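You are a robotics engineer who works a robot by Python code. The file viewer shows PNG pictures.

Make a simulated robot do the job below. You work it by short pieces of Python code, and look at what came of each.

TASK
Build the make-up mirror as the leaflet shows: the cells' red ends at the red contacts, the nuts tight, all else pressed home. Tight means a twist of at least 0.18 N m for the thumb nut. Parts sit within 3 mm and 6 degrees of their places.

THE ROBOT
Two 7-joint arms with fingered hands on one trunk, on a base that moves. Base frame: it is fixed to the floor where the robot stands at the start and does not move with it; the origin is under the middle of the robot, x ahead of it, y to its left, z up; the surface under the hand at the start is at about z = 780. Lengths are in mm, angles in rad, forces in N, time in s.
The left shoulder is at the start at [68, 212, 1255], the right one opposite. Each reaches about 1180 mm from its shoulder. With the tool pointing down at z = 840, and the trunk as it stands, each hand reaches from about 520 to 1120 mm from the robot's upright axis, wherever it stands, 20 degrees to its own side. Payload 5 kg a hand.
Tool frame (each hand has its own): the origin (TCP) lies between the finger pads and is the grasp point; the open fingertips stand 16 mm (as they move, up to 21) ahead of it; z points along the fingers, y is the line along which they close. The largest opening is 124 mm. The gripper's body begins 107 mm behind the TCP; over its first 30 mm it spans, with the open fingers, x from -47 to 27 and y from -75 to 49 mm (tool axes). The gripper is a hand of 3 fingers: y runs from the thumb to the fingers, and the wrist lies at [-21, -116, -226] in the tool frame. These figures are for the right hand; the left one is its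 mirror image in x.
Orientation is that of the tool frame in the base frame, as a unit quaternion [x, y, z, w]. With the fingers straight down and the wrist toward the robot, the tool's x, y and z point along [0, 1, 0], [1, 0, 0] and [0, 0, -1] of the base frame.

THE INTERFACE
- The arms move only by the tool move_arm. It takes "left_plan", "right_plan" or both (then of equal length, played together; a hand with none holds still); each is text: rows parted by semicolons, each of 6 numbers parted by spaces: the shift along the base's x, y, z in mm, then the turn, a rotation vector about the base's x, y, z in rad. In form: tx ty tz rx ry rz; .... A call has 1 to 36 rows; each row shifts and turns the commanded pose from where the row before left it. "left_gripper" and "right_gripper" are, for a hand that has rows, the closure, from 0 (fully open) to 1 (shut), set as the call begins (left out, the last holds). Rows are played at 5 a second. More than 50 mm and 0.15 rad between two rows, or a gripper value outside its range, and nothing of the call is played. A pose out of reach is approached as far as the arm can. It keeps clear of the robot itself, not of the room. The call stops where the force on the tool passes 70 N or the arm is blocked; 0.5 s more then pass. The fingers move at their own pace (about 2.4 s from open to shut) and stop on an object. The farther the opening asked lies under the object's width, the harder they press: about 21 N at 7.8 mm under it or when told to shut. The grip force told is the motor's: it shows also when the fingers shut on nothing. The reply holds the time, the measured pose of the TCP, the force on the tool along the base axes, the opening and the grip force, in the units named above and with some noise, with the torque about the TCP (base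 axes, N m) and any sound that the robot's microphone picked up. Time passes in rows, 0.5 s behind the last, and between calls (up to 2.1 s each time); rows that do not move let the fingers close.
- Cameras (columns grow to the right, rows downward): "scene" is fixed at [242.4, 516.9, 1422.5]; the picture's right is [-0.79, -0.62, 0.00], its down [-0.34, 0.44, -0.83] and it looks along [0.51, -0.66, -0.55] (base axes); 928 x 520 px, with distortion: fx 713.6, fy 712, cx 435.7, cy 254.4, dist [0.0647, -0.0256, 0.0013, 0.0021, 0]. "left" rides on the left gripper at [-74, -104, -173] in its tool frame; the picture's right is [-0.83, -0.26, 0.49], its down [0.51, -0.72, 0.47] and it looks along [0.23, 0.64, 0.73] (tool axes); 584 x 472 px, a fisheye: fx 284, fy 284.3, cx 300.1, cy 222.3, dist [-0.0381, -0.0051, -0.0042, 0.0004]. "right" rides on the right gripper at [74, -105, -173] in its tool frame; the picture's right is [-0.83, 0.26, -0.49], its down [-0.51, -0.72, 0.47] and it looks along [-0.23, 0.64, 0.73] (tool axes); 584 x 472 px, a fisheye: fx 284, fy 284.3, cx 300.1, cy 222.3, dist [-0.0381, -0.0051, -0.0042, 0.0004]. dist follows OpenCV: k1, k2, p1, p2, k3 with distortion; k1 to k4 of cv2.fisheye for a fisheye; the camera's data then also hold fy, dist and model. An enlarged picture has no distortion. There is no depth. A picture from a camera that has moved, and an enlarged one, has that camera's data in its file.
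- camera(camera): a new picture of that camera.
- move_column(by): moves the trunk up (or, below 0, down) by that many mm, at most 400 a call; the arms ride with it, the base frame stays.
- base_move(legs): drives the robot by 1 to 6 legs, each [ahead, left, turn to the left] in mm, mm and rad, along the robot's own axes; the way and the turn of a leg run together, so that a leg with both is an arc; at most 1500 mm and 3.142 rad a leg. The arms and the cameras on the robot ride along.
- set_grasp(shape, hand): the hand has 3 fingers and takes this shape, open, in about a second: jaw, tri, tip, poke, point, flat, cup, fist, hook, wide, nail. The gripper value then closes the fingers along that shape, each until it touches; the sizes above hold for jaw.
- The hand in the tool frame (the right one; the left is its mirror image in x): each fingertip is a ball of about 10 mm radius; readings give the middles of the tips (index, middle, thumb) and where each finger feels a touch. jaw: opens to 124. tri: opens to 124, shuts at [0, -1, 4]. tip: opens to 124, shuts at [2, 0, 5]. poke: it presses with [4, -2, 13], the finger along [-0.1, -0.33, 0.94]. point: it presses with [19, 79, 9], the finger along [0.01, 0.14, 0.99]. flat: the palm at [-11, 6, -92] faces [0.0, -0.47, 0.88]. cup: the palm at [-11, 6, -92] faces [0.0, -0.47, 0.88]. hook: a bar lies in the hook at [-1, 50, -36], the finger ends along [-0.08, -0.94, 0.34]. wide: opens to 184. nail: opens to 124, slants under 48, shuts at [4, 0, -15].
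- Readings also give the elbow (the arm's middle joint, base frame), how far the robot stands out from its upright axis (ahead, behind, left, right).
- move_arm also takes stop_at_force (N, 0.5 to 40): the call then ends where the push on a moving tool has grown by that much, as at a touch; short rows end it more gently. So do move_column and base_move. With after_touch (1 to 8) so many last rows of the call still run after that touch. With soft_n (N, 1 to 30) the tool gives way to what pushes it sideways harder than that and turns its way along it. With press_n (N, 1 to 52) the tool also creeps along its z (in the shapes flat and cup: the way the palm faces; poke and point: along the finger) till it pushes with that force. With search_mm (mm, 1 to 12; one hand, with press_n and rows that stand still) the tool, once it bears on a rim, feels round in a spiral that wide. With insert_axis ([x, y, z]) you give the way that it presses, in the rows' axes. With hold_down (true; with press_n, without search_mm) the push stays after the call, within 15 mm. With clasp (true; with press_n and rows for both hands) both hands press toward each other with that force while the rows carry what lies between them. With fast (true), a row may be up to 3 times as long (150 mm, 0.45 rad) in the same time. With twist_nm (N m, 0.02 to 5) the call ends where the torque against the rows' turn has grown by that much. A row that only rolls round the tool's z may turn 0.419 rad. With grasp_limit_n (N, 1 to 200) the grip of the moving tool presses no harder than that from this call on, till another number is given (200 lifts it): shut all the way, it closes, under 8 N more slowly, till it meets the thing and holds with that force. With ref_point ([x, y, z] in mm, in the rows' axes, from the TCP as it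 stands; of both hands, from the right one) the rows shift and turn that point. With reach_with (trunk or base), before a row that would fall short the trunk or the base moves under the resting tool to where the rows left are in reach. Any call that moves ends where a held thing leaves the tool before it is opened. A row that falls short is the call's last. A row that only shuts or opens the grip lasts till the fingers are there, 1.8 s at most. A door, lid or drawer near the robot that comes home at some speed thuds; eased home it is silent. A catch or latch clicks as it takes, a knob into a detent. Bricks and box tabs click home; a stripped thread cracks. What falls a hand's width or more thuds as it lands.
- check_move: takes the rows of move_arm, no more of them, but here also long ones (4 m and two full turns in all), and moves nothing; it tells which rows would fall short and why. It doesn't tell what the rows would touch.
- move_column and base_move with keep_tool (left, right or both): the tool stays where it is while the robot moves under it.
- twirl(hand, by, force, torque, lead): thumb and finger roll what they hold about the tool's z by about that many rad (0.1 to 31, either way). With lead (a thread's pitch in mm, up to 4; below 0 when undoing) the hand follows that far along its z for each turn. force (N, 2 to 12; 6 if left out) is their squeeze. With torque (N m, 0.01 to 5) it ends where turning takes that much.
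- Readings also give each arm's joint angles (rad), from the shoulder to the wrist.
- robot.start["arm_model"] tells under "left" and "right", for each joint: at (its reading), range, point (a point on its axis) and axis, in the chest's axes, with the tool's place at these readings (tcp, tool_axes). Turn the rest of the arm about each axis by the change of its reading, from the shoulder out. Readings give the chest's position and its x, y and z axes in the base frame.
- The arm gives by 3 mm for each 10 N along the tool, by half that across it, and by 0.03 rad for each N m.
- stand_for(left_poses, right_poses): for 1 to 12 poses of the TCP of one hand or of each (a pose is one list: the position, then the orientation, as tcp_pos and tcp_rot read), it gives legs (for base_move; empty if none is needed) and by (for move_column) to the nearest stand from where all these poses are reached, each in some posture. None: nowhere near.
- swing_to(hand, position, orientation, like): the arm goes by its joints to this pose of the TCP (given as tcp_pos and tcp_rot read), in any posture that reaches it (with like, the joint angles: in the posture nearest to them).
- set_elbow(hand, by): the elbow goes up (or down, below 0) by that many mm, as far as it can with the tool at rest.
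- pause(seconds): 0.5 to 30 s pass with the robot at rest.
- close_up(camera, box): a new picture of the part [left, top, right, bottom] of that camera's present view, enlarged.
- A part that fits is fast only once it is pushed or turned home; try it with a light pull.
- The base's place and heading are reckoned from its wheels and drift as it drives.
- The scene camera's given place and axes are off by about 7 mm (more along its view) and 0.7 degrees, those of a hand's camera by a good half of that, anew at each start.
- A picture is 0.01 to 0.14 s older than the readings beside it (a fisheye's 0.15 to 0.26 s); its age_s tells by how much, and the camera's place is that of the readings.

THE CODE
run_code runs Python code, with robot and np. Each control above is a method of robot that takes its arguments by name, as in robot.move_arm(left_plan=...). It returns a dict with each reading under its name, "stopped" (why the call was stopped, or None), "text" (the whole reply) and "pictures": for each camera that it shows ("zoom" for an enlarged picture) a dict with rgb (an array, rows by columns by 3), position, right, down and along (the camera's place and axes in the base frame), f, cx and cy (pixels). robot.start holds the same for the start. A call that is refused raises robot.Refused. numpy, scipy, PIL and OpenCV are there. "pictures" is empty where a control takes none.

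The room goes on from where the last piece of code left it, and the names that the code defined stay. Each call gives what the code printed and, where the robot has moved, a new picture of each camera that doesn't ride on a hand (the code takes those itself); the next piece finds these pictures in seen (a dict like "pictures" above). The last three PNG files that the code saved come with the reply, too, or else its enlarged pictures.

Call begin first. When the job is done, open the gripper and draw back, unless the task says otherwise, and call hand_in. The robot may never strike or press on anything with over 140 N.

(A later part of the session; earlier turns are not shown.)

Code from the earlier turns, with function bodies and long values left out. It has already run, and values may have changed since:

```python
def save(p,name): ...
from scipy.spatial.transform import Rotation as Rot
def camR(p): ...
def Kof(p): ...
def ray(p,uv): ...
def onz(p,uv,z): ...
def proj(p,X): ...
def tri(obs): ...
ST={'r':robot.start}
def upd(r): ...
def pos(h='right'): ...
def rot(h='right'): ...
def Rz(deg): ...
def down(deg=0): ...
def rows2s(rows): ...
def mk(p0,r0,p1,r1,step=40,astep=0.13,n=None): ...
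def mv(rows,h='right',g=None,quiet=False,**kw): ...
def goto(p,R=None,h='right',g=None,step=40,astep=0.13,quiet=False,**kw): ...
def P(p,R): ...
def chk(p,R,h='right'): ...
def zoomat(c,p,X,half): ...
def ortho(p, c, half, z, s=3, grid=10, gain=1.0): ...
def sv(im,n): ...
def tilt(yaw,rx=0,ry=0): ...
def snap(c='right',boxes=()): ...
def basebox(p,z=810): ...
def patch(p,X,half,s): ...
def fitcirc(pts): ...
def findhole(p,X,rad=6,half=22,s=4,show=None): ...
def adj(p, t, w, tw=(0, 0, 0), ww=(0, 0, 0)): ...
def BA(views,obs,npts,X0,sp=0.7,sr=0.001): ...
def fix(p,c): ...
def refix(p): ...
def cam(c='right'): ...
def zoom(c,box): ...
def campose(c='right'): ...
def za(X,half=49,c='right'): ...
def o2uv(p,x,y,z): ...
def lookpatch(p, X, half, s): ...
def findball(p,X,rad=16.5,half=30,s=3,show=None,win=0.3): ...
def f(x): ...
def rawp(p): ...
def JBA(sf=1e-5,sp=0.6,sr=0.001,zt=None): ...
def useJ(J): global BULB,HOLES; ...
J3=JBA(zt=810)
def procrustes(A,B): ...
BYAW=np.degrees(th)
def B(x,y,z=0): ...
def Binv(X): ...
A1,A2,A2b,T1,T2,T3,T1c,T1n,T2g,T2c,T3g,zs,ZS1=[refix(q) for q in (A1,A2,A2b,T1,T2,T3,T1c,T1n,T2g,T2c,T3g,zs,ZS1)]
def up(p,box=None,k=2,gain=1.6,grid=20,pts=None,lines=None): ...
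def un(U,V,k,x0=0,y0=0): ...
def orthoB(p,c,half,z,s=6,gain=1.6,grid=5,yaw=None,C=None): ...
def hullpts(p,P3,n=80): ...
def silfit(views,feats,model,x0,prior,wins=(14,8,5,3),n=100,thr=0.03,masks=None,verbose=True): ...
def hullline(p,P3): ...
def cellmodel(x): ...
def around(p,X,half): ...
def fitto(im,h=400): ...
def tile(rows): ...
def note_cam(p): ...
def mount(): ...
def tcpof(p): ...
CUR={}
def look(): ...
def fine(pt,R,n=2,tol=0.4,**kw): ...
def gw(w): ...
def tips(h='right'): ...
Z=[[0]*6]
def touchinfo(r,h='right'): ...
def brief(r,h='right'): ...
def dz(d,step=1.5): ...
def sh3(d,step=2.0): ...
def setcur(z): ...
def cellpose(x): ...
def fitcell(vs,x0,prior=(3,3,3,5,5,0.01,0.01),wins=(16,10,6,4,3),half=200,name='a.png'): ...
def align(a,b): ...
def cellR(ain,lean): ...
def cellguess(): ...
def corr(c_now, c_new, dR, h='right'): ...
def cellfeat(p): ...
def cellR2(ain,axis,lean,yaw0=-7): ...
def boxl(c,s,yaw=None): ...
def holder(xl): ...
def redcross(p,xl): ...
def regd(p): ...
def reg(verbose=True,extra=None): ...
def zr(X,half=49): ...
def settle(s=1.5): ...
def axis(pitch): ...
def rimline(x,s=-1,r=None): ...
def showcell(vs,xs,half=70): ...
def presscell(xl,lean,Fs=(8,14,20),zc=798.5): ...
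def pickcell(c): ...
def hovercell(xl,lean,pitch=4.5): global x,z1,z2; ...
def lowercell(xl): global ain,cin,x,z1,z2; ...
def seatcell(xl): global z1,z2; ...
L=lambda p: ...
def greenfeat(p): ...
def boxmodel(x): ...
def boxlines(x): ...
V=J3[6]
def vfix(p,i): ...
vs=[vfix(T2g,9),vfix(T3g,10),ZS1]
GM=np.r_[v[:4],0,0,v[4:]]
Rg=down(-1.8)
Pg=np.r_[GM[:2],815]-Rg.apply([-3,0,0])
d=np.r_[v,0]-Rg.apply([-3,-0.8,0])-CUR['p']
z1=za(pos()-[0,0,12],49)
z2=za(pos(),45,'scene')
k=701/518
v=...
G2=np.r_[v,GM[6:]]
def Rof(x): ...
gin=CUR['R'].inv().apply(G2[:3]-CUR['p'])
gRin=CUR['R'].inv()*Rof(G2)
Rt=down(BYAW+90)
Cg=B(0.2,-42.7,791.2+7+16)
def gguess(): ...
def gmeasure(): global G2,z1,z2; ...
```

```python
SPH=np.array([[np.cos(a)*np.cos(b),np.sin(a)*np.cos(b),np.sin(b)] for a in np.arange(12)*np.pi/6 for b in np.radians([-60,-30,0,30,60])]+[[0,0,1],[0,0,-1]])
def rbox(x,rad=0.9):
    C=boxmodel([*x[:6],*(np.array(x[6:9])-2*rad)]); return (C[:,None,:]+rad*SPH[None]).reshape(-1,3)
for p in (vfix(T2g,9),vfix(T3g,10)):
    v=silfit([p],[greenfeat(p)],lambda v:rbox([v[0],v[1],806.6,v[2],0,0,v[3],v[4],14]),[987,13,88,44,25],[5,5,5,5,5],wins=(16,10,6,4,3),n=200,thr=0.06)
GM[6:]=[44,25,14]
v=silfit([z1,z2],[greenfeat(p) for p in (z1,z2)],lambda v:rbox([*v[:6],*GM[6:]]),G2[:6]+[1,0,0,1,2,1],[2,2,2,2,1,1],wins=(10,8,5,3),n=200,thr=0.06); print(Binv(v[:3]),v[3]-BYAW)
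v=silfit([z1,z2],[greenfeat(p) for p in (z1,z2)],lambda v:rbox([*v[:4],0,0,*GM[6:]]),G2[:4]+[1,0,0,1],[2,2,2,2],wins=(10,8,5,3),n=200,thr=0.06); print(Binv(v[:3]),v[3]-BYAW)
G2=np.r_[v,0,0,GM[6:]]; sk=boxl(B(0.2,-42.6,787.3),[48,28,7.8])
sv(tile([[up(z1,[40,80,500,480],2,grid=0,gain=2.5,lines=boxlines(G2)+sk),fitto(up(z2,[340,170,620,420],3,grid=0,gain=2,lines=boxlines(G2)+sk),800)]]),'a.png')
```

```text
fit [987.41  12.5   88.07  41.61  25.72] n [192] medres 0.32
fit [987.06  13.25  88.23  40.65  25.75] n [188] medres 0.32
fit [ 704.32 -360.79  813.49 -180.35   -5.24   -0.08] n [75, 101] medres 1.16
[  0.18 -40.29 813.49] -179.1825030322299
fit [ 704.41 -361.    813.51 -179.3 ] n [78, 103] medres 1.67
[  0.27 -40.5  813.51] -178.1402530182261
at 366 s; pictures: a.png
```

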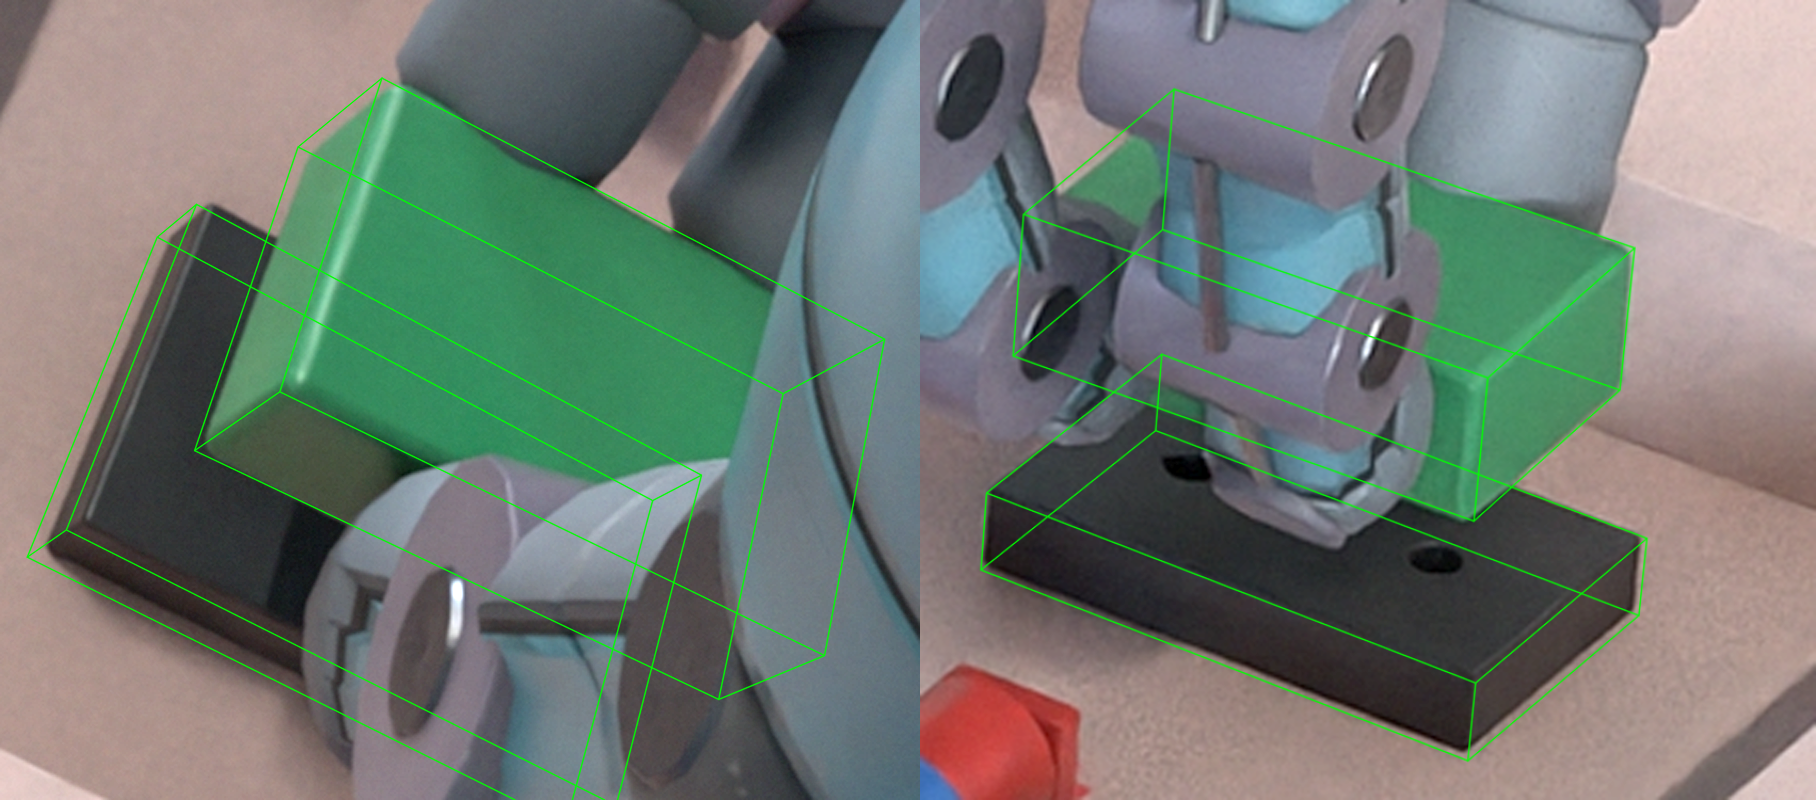

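```python
GM[6:]=[41.8,25.8,14]
z1b=adj(z1,np.zeros(3),np.zeros(3),[-1.0,0,0])
v=silfit([z1b,z2],[greenfeat(p) for p in (z1,z2)],lambda v:rbox([*v[:6],*GM[6:]]),G2[:6]+[-1,0,0,-1,0,0],[2,2,2,2,1,1],wins=(10,8,5,3),n=200,thr=0.06); print(Binv(v[:3]),v[3]-BYAW)
v=silfit([z1b,z2],[greenfeat(p) for p in (z1,z2)],lambda v:rbox([*v[:4],0,0,*GM[6:]]),G2[:4]+[-1,0,0,-1],[2,2,2,2],wins=(10,8,5,3),n=200,thr=0.06); print(Binv(v[:3]),v[3]-BYAW)
G2=np.r_[v,0,0,GM[6:]]
sv(tile([[up(z1b,[40,80,500,480],2,grid=0,gain=2.5,lines=boxlines(G2)+sk),fitto(up(z2,[340,170,620,420],3,grid=0,gain=2,lines=boxlines(G2)+sk),800)]]),'b.png')
CUR['p']=CUR['p']+[-1,0,0]
gin=CUR['R'].inv().apply(G2[:3]-CUR['p']); gRin=CUR['R'].inv()*Rof(G2)
dy=((BYAW-G2[3]+90)%180)-90; print(dy)
r=mv(corr(G2[:3],B(0.2,-42.7,810),Rz(dy))+Z*4)
r=mv(dz(-12,0.8),stop_at_force=2.5)
z2=za(B(0,-42.7,805),43,'scene'); z1=za(B(0,-42.7,800))
sv(tile([[up(z1,None,1.3,grid=0,gain=2.5),fitto(up(z2,[250,100,700,460],2,grid=0,gain=2),759)]]),'a.png')
```

```text
fit [ 703.24 -360.96  813.18 -180.04   -2.94    0.35] n [80, 94] medres 0.90
[ -0.9  -40.48 813.18] -178.87332788231927
fit [ 703.28 -361.06  813.15 -178.54] n [72, 96] medres 1.02
[ -0.86 -40.59 813.15] -177.3815678829247
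-2.6184321170752582
t=366.9 [ 703.3 -362.5  818.7] rv [ 0.1  0.3 86.1] F [-0.2, 0.0, -0.2] M [-0.01, 0.0, 0.01] w 22.5 gf 14.3 touch [[8.1, 12.5, 5.5], [-15.8, 12.1, 3.7], [0.0, -14.6, 2.7]]
t=368.3 [ 704.2 -362.4  817.3] rv [ 0.1  0.3 86.1] F [0.3, 0.7, -0.9] M [0.01, -0.01, -0.01] w 22.6 gf 14.0 touch [[8.4, 11.4, 5.0], [-16.5, 13.0, 5.0], [0.3, -14.4, 2.5]]
    >> stopped in row 4 (right hand): the force on the tool changed by as much as was asked
at 368 s; pictures: scene, b.png, a.png
```

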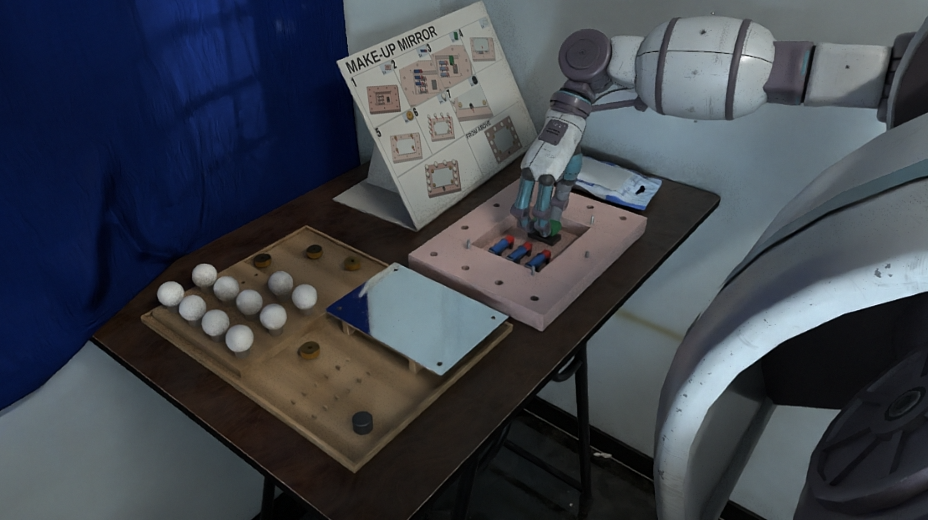

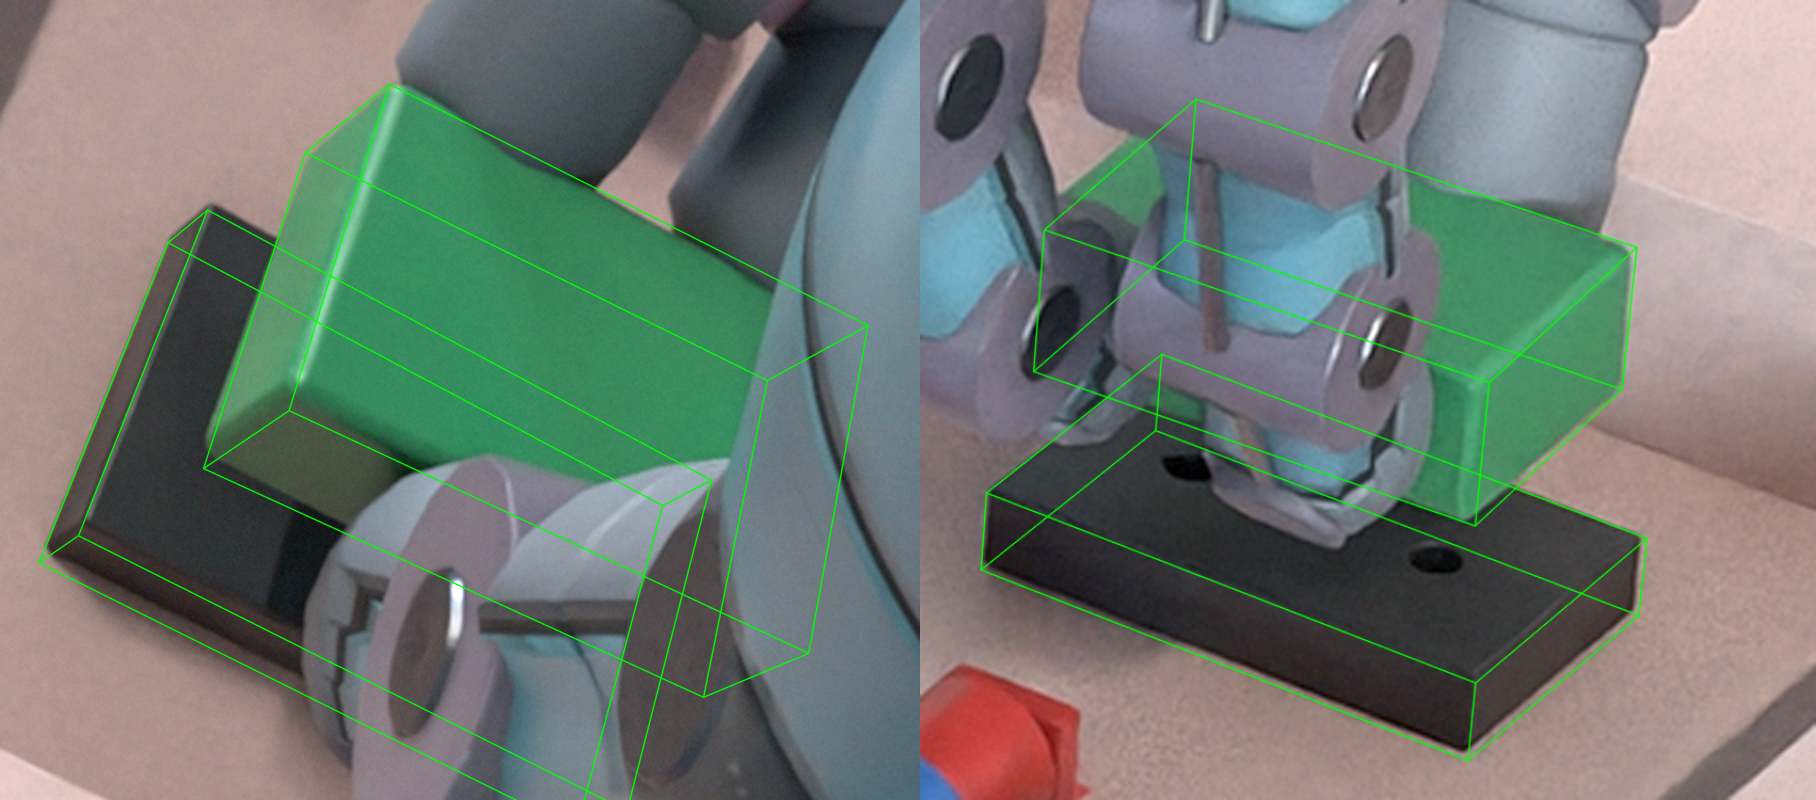

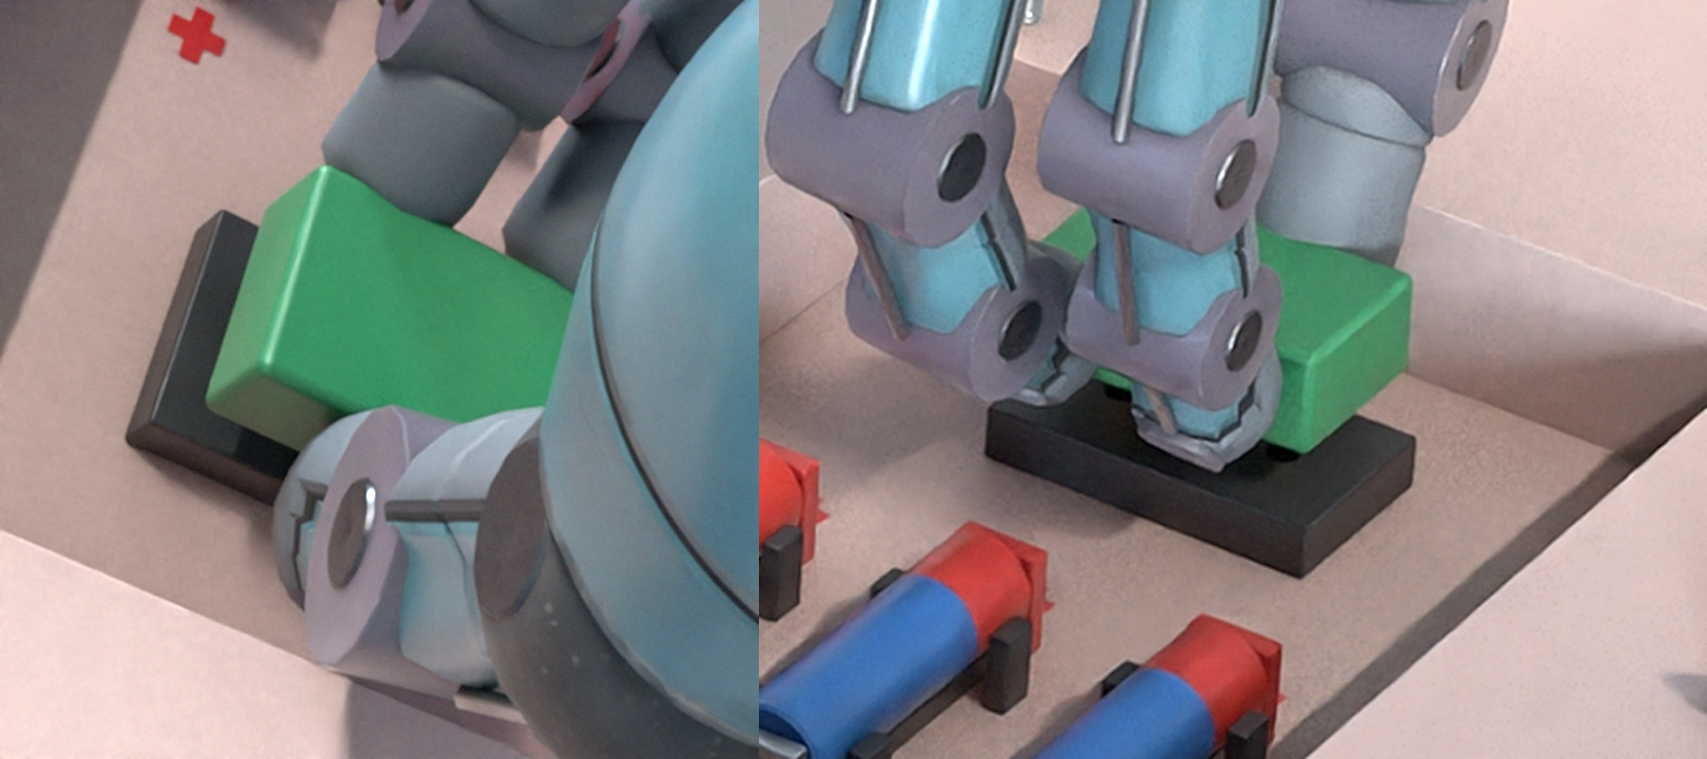

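```python
ks=2*759/720
su=lambda U,V: un(U-759,V,ks,250,100)
hu=lambda U,V: un(U,V,1.3)
sa=Binv(onz(z1,hu(222,210),791.2)); sb=Binv(onz(z1,hu(148,424),791.2)); print('socket corners in hand view',sa,sb)
print('in scene',Binv(onz(z2,su(1304,527),791.2)),Binv(onz(z2,su(1416,436),791.2)))
shf=np.array([-23.7,-42.6,0])-np.r_[((sa+sb)/2)[:2],0]; print(shf)
z1c=adj(z1,np.zeros(3),np.zeros(3),shf)
for a,b in [((325,167),(1311,356)),((266,365),(1411,274))]:
    X,e=tri([(z1c,hu(*a)),(z2,su(*b))]); print(Binv(X),e)
sv(np.hstack([orthoB(z1c,[0,-43],32,814.5,s=10,gain=2.5),orthoB(z2,[0,-43],32,814.5,s=10,gain=2.5)]),'a.png')
```

```text
socket corners in hand view [-21.89 -31.03 791.2 ] [-22.06 -58.62 791.2 ]
in scene [-22.6  -29.65 791.2 ] [-22.99 -56.74 791.2 ]
[-1.72  2.23  0.  ]
[-20.63 -31.48 814.87] [0.3729895719267268, 0.372989571926566]
[-20.73 -55.6  815.22] [0.2472670337700512, 0.2472670337701003]
at 368 s; pictures: a.png
```

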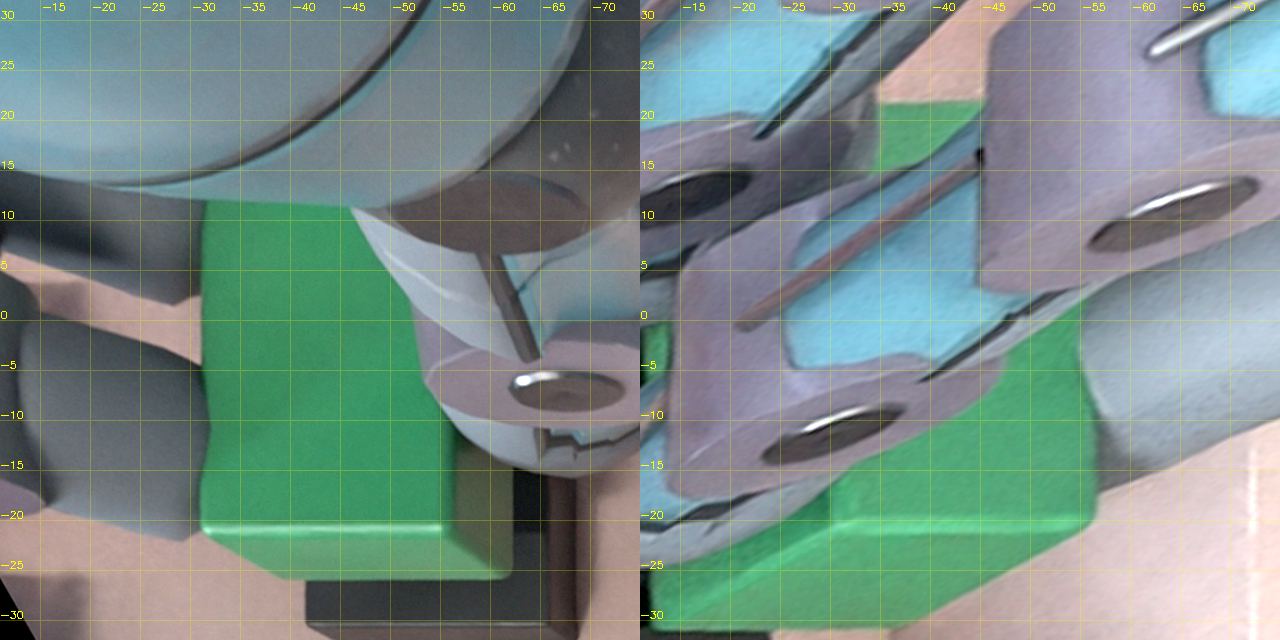

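```python
setcur(z1); CUR['p']=CUR['p']+shf
pin=B(0.1,-43.6,795.0); ax=Rz(BYAW).apply([1,0,0])
r=mv(corr(pin,B(0.2,-42.7,795.0),Rot.from_rotvec(-ax*np.radians(6)))+Z*4)
r=mv(dz(-9,0.6),stop_at_force=2.5)
z2=za(B(0,-42.7,805),43,'scene'); z1=za(B(0,-42.7,800))
sv(tile([[up(z1,None,1.3,grid=0,gain=2.5),fitto(up(z2,[250,100,700,460],2,grid=0,gain=2),759)]]),'a.png')
```

```text
t=369.9 [ 702.8 -358.9  816. ] rv [-4.8  4.3 86. ] F [0.1, -2.2, 1.5] M [-0.03, 0.0, 0.02] w 21.3 gf 14.2 touch [[7.9, 10.1, 5.7], [-16.0, 12.5, 3.8], [-0.2, -13.8, 4.0]]
t=371.5 [ 702.7 -358.3  815.4] rv [-4.7  4.4 86.1] F [-0.8, -1.4, 1.4] M [-0.04, 0.0, 0.01] w 21.2 gf 14.2 touch [[8.5, 11.1, 5.3], [-15.9, 12.2, 3.9], [0.1, -14.4, 4.6]]
    >> stopped in row 5 (right hand): the force on the tool changed by as much as was asked
at 372 s; pictures: scene, a.png
```

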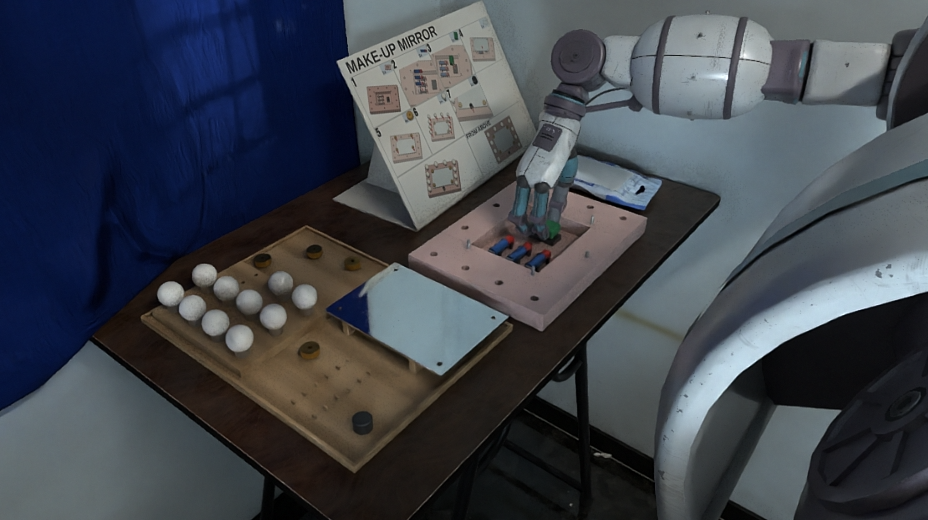

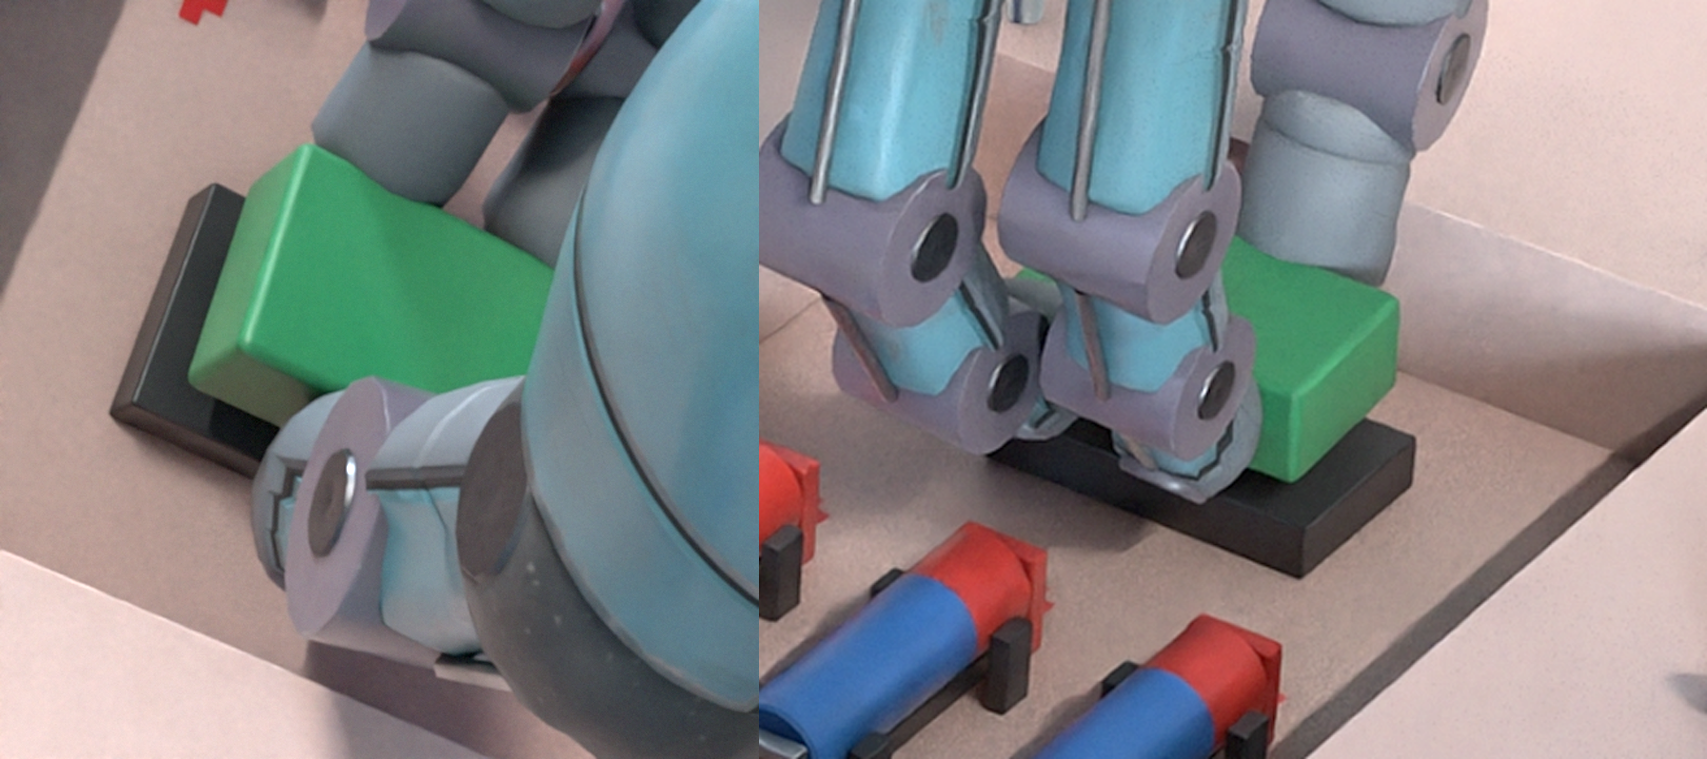

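```python
r=mv(Z*4)
for d in [(1.5,0,0),(-3,0,0),(1.5,0,0),(0,-1.5,0),(0,-1.5,0),(0,1.5,0)]:
    print(d,end=' '); r=mv(sh3(d,0.75)+Z*4)
```

```text
t=372.4 [ 703.  -358.1  815.5] rv [-4.7  4.4 86.1] F [-2.7, -1.7, 0.3] M [-0.02, 0.01, 0.03] w 21.2 gf 14.7 touch [[8.6, 11.2, 5.2], [-15.6, 11.9, 3.9], [-0.7, -13.4, 3.8]]
(1.5, 0, 0) t=373.7 [ 703.3 -359.7  815.1] rv [-4.6  4.6 86.1] F [-2.9, 0.4, 1.2] M [0.01, 0.04, 0.03] w 21.2 gf 13.7 touch [[8.2, 10.9, 5.2], [-15.7, 11.8, 3.9], [0.5, -13.7, 3.9]]
(-3, 0, 0) t=375.5 [ 703.7 -359.4  815.3] rv [-4.8  4.3 86. ] F [0.0, -0.2, 0.4] M [-0.01, 0.01, 0.04] w 21.2 gf 14.0 touch [[8.0, 10.7, 4.7], [-16.3, 13.2, 4.6], [-1.0, -13.7, 4.1]]
(1.5, 0, 0) t=376.8 [ 704.4 -358.3  814.7] rv [-4.7  4.4 86. ] F [-0.5, -0.5, 0.0] M [0.0, 0.0, 0.05] w 22.7 gf 13.7 touch [[8.4, 12.0, 4.9], [-16.5, 13.3, 4.7], [0.6, -14.2, 2.9]]
(0, -1.5, 0) t=378.1 [ 703.2 -358.8  815.6] rv [-4.7  4.2 86.1] F [0.8, 1.9, -0.7] M [0.05, 0.02, 0.03] w 22.8 gf 14.3 touch [[8.3, 12.1, 4.7], [-16.2, 12.7, 3.8], [0.1, -13.6, 2.7]]
(0, -1.5, 0) t=379.4 [ 704.4 -360.4  817.2] rv [-4.6  4.3 86.1] F [0.2, 3.9, -0.4] M [0.1, 0.05, 0.05] w 22.9 gf 13.7 touch [[7.5, 11.6, 4.8], [-16.1, 13.9, 5.0], [-0.5, -12.4, 1.8]]
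(0, 1.5, 0) t=380.7 [ 703.5 -359.7  815.3] rv [-4.8  4.3 86.1] F [0.4, 1.3, 0.4] M [-0.02, -0.01, 0.02] w 22.8 gf 14.0 touch [[8.0, 12.1, 5.3], [-15.4, 13.0, 3.6], [-0.5, -13.2, 2.3]]
at 381 s; pictures: scene
```

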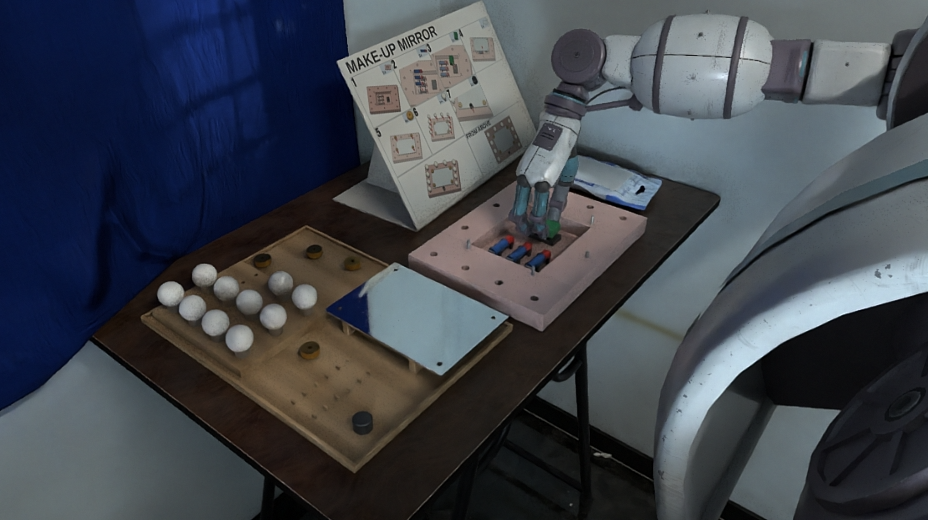

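```python
r=mv(sh3([-0.5,0.6,0],1)+Z*2)
r=mv(Z*8,press_n=6,insert_axis=[0,0,-1])
z2=za(B(0,-42.7,805),43,'scene'); z1=za(B(0,-42.7,800))
sv(tile([[up(z1,None,1.3,grid=0,gain=2.5),fitto(up(z2,[250,100,700,460],2,grid=0,gain=2),759)]]),'a.png')
```

```text
t=381.5 [ 703.5 -359.6  814.8] rv [-4.8  4.3 86.1] F [-0.7, 0.7, 1.5] M [0.01, 0.01, 0.04] w 23.1 gf 13.8 touch [[8.0, 11.9, 4.8], [-15.9, 13.2, 3.8], [0.2, -14.4, 2.5]]
t=383.3 [ 703.7 -359.6  814.4] rv [-4.8  4.3 86.1] F [-1.1, 0.1, 5.9] M [0.02, 0.01, 0.06] w 24.1 gf 13.6 touch [[7.7, 11.7, 3.0], [-16.1, 13.2, 5.0], [0.1, -14.2, 2.7]]
at 383 s; pictures: scene, a.png
```

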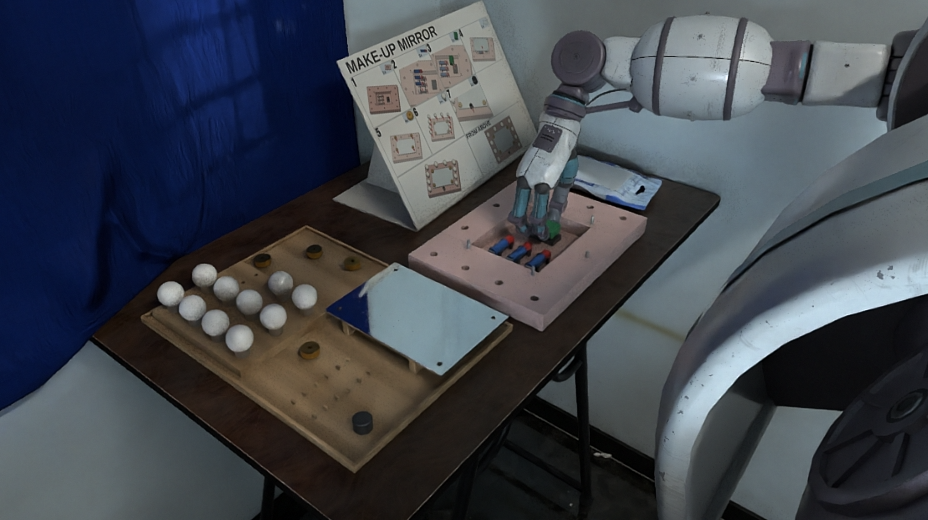

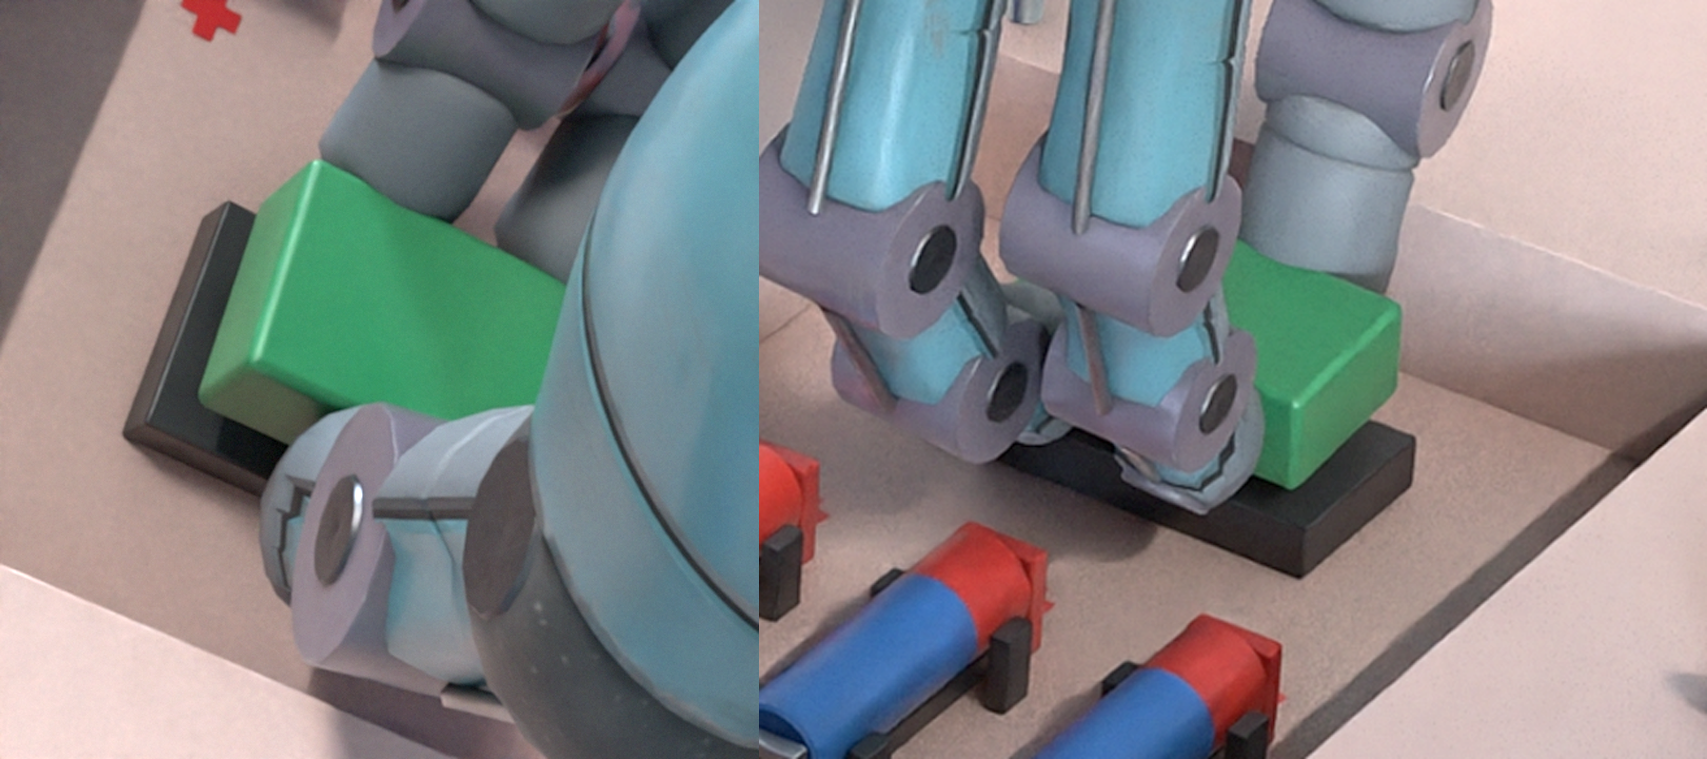

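```python
setcur(z1); CUR['p']=CUR['p']+shf
rows=corr(B(0.2,-42.7,791),B(0.2,-42.7,791),Rot.from_rotvec(ax*np.radians(2.5)))
r=mv(rows+Z*8,press_n=11,insert_axis=[0,0,-1])
z2=za(B(0,-42.7,805),43,'scene'); z1=za(B(0,-42.7,800))
sv(tile([[up(z1,None,1.3,grid=0,gain=2.5),fitto(up(z2,[250,100,700,460],2,grid=0,gain=2),759)]]),'a.png')
```

```text
t=385.5 [ 704.6 -360.1  811.1] rv [-2.8  2.8 86.1] F [-2.1, 1.2, 10.7] M [-0.02, 0.01, 0.06] w 23.4 gf 14.3 touch [[7.5, 11.4, 4.9], [-15.4, 13.4, 4.1], [0.5, -14.6, 3.7]]
at 386 s; pictures: scene, a.png
```

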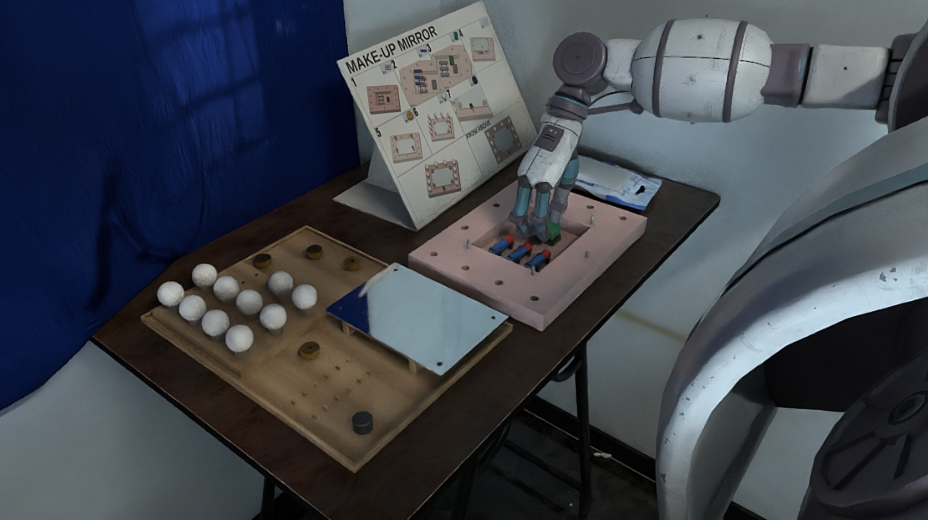

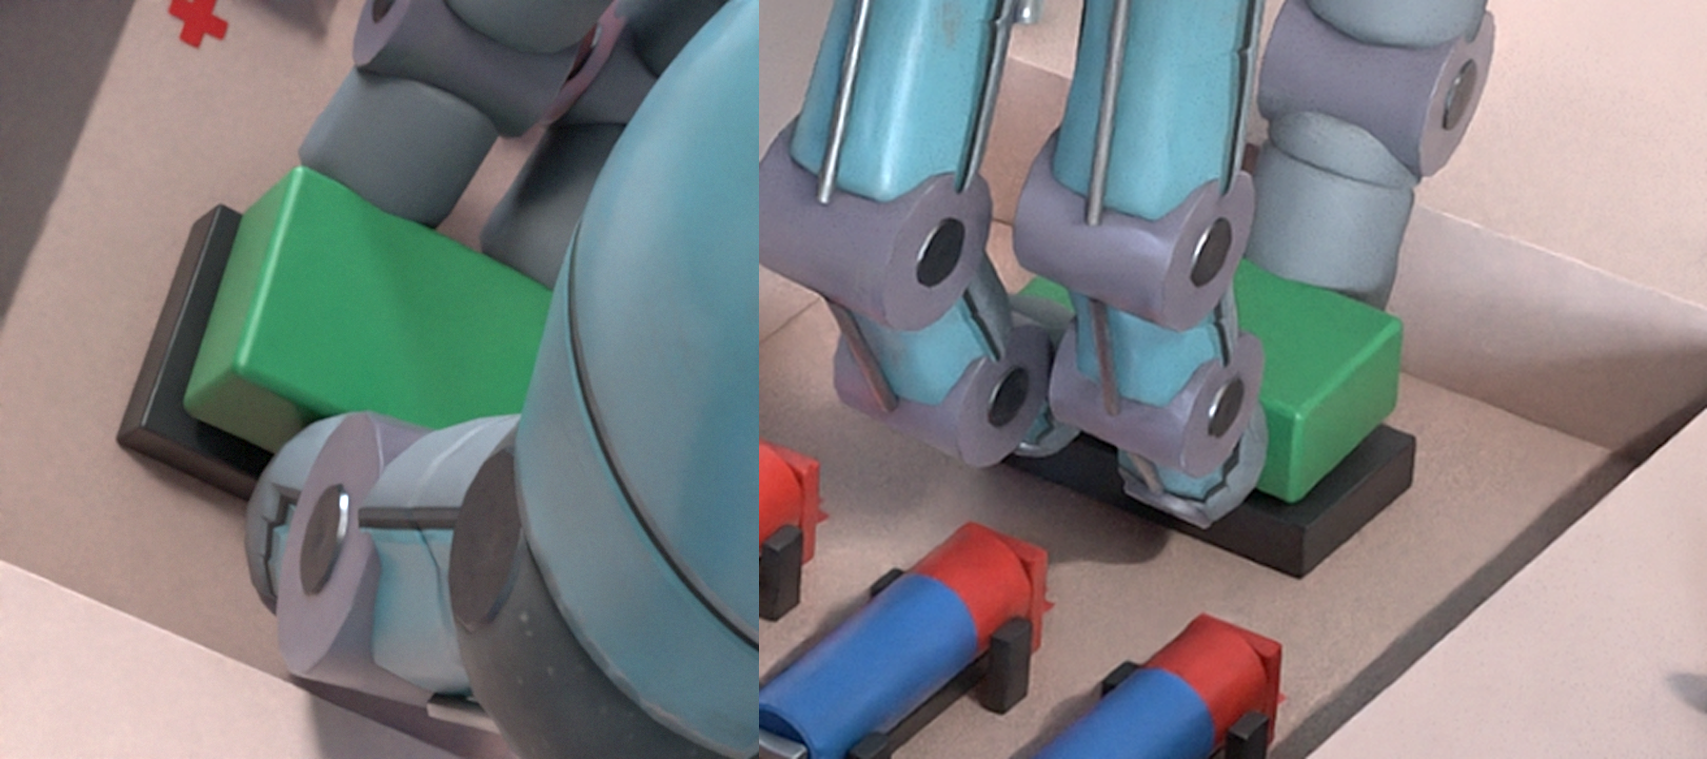

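```python
r=mv(dz(3,1)+Z)
r=mv([[0,0.4,0.2,0,0,0]]*4+Z*3,g=gw(31)); print(tips())
r=mv(sh3([0,1,35],3)+Z)
r=mv(dz(25,12),quiet=True)
upd(robot.set_grasp(shape='tip',hand='right'))
Rp=down(BYAW); Pp=B(0.2,-42.7,810)-Rp.apply([2.5,-0.5,17])
goto(Pp+[0,0,45],Rp,g=1.0,quiet=True,grasp_limit_n=200); goto(Pp+[0,0,10],Rp,step=10,quiet=True); settle(2)
p=reg(); d=Pp+[0,0,6]-CUR['p']; print(d)
z2=za(B(0,-42.7,805),43,'scene'); save(z2,'a.png')
```

```text
t=386.6 [ 704.6 -360.4  811.5] rv [-2.8  2.9 86.2] F [0.9, 3.1, 5.6] M [0.04, -0.03, 0.03] w 23.3 gf 13.6 touch [[7.8, 12.3, 5.2], [-16.2, 13.2, 3.7], [0.5, -14.5, 3.4]]
t=389.9 [ 703.7 -359.8  810.7] rv [-2.8  3.1 86.1] F [-1.2, 0.1, 0.3] M [0.0, -0.01, 0.0] w 31.6 gf 0.0 touch None
[[  9.2  24.7   4.7]
 [-16.3  24.4   4.4]
 [  0.4 -26.    3.3]]
t=392.5 [ 704.5 -357.7  844.1] rv [-2.8  3.1 86.1] F [-0.2, -0.7, -0.3] M [0.02, -0.01, -0.05] w 31.6 gf 0.1 touch None
  reg [0, 1, 2, 3, 4, 8, 9] [-0.17 -0.17  0.21] [-0.02 -0.    0.05] rms 0.16
[ 0.52  2.73 -4.96]
at 402 s; pictures: scene, a.png
```

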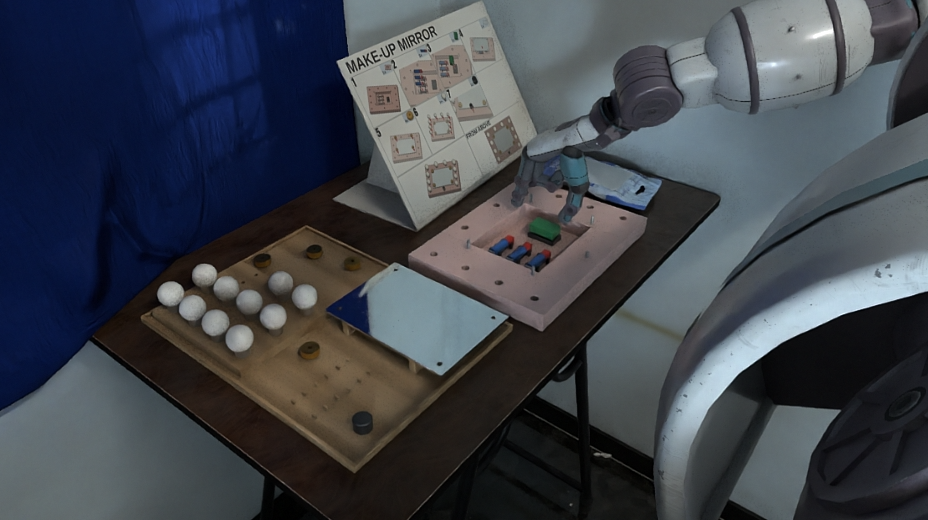

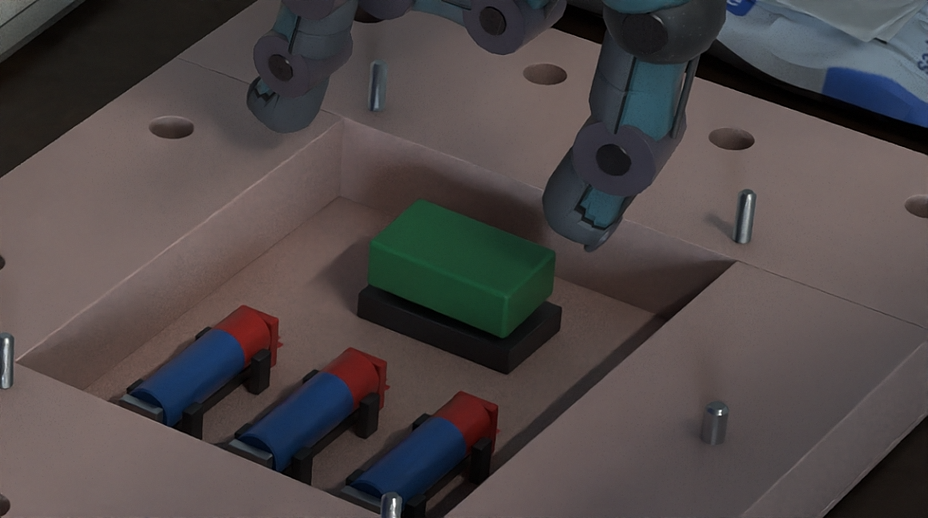

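```python
brief(ST['r']); print(tips())
r=mv(Z,g=1.0); print(tips())
r=mv(Z*4); print(tips())
```

```text
t=400.8 [ 704.3 -367.7  837.4] rv [-0.1 -0.6 -0.8] F [-0.9, -0.6, -0.4] M [-0.04, 0.0, 0.01] w 79.9 gf 0.1 touch None
[[ -0.2  62.7   6. ]
 [-12.4  -4.2 -56.3]
 [ -0.2 -31.2   4. ]]
t=404.3 [ 704.2 -367.7  837.4] rv [-0.1 -0.6 -0.8] F [0.0, 1.4, 0.3] M [-0.01, 0.01, 0.0] w 72.1 gf 0.0 touch None
[[ -0.4  54.9   6.3]
 [-13.1  -5.1 -58.2]
 [ -0.1 -17.4   2.4]]
t=405.7 [ 704.3 -367.7  837.4] rv [-0.1 -0.6 -0.8] F [0.7, -0.4, -0.8] M [0.01, 0.0, 0.04] w 71.1 gf 0.1 touch None
[[  0.6  58.7   5.7]
 [-12.9  -3.6 -59. ]
 [  1.1 -16.3   1.9]]
at 406 s; pictures: scene
```

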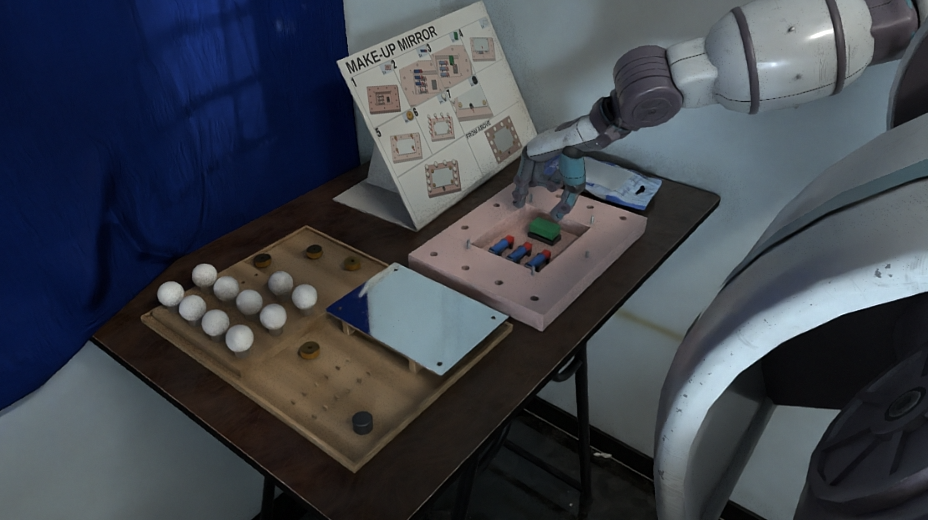

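```python
r=mv(dz(40,10),g=0.0); r=mv(Z*8); print(tips())
r=upd(robot.set_grasp(shape='tip',hand='right')); settle(1); print(tips())
r=mv(Z*14,g=1.0); print(tips())
z2=za(pos()+[0,0,40],60,'scene'); save(z2,'a.png')
```

```text
t=409.1 [ 704.9 -366.7  875.9] rv [-0.1 -0.6 -0.8] F [0.1, 0.1, -0.6] M [-0.06, -0.02, -0.02] w 102.7 gf 0.1 touch None
t=411.0 [ 705.  -366.9  875.8] rv [-0.1 -0.6 -0.8] F [-0.2, 0.1, 1.0] M [0.02, -0.03, -0.02] w 117.9 gf 0.2 touch None
[[ -0.1  71.    3.3]
 [-12.6  -4.3 -56.9]
 [  0.3 -72.3   1.8]]
[[ -0.1  71.    3.3]
 [-12.6  -4.3 -56.9]
 [  0.3 -72.3   1.8]]
t=421.4 [ 705.  -366.9  875.9] rv [-0.1 -0.6 -0.8] F [-1.1, 0.0, -0.3] M [-0.01, 0.0, 0.01] w 0.1 gf 21.6 touch None
[[  4.8   3.7   5.1]
 [-13.2  -3.6 -62.3]
 [  0.1  -8.    3.2]]
at 421 s; pictures: scene, a.png
```

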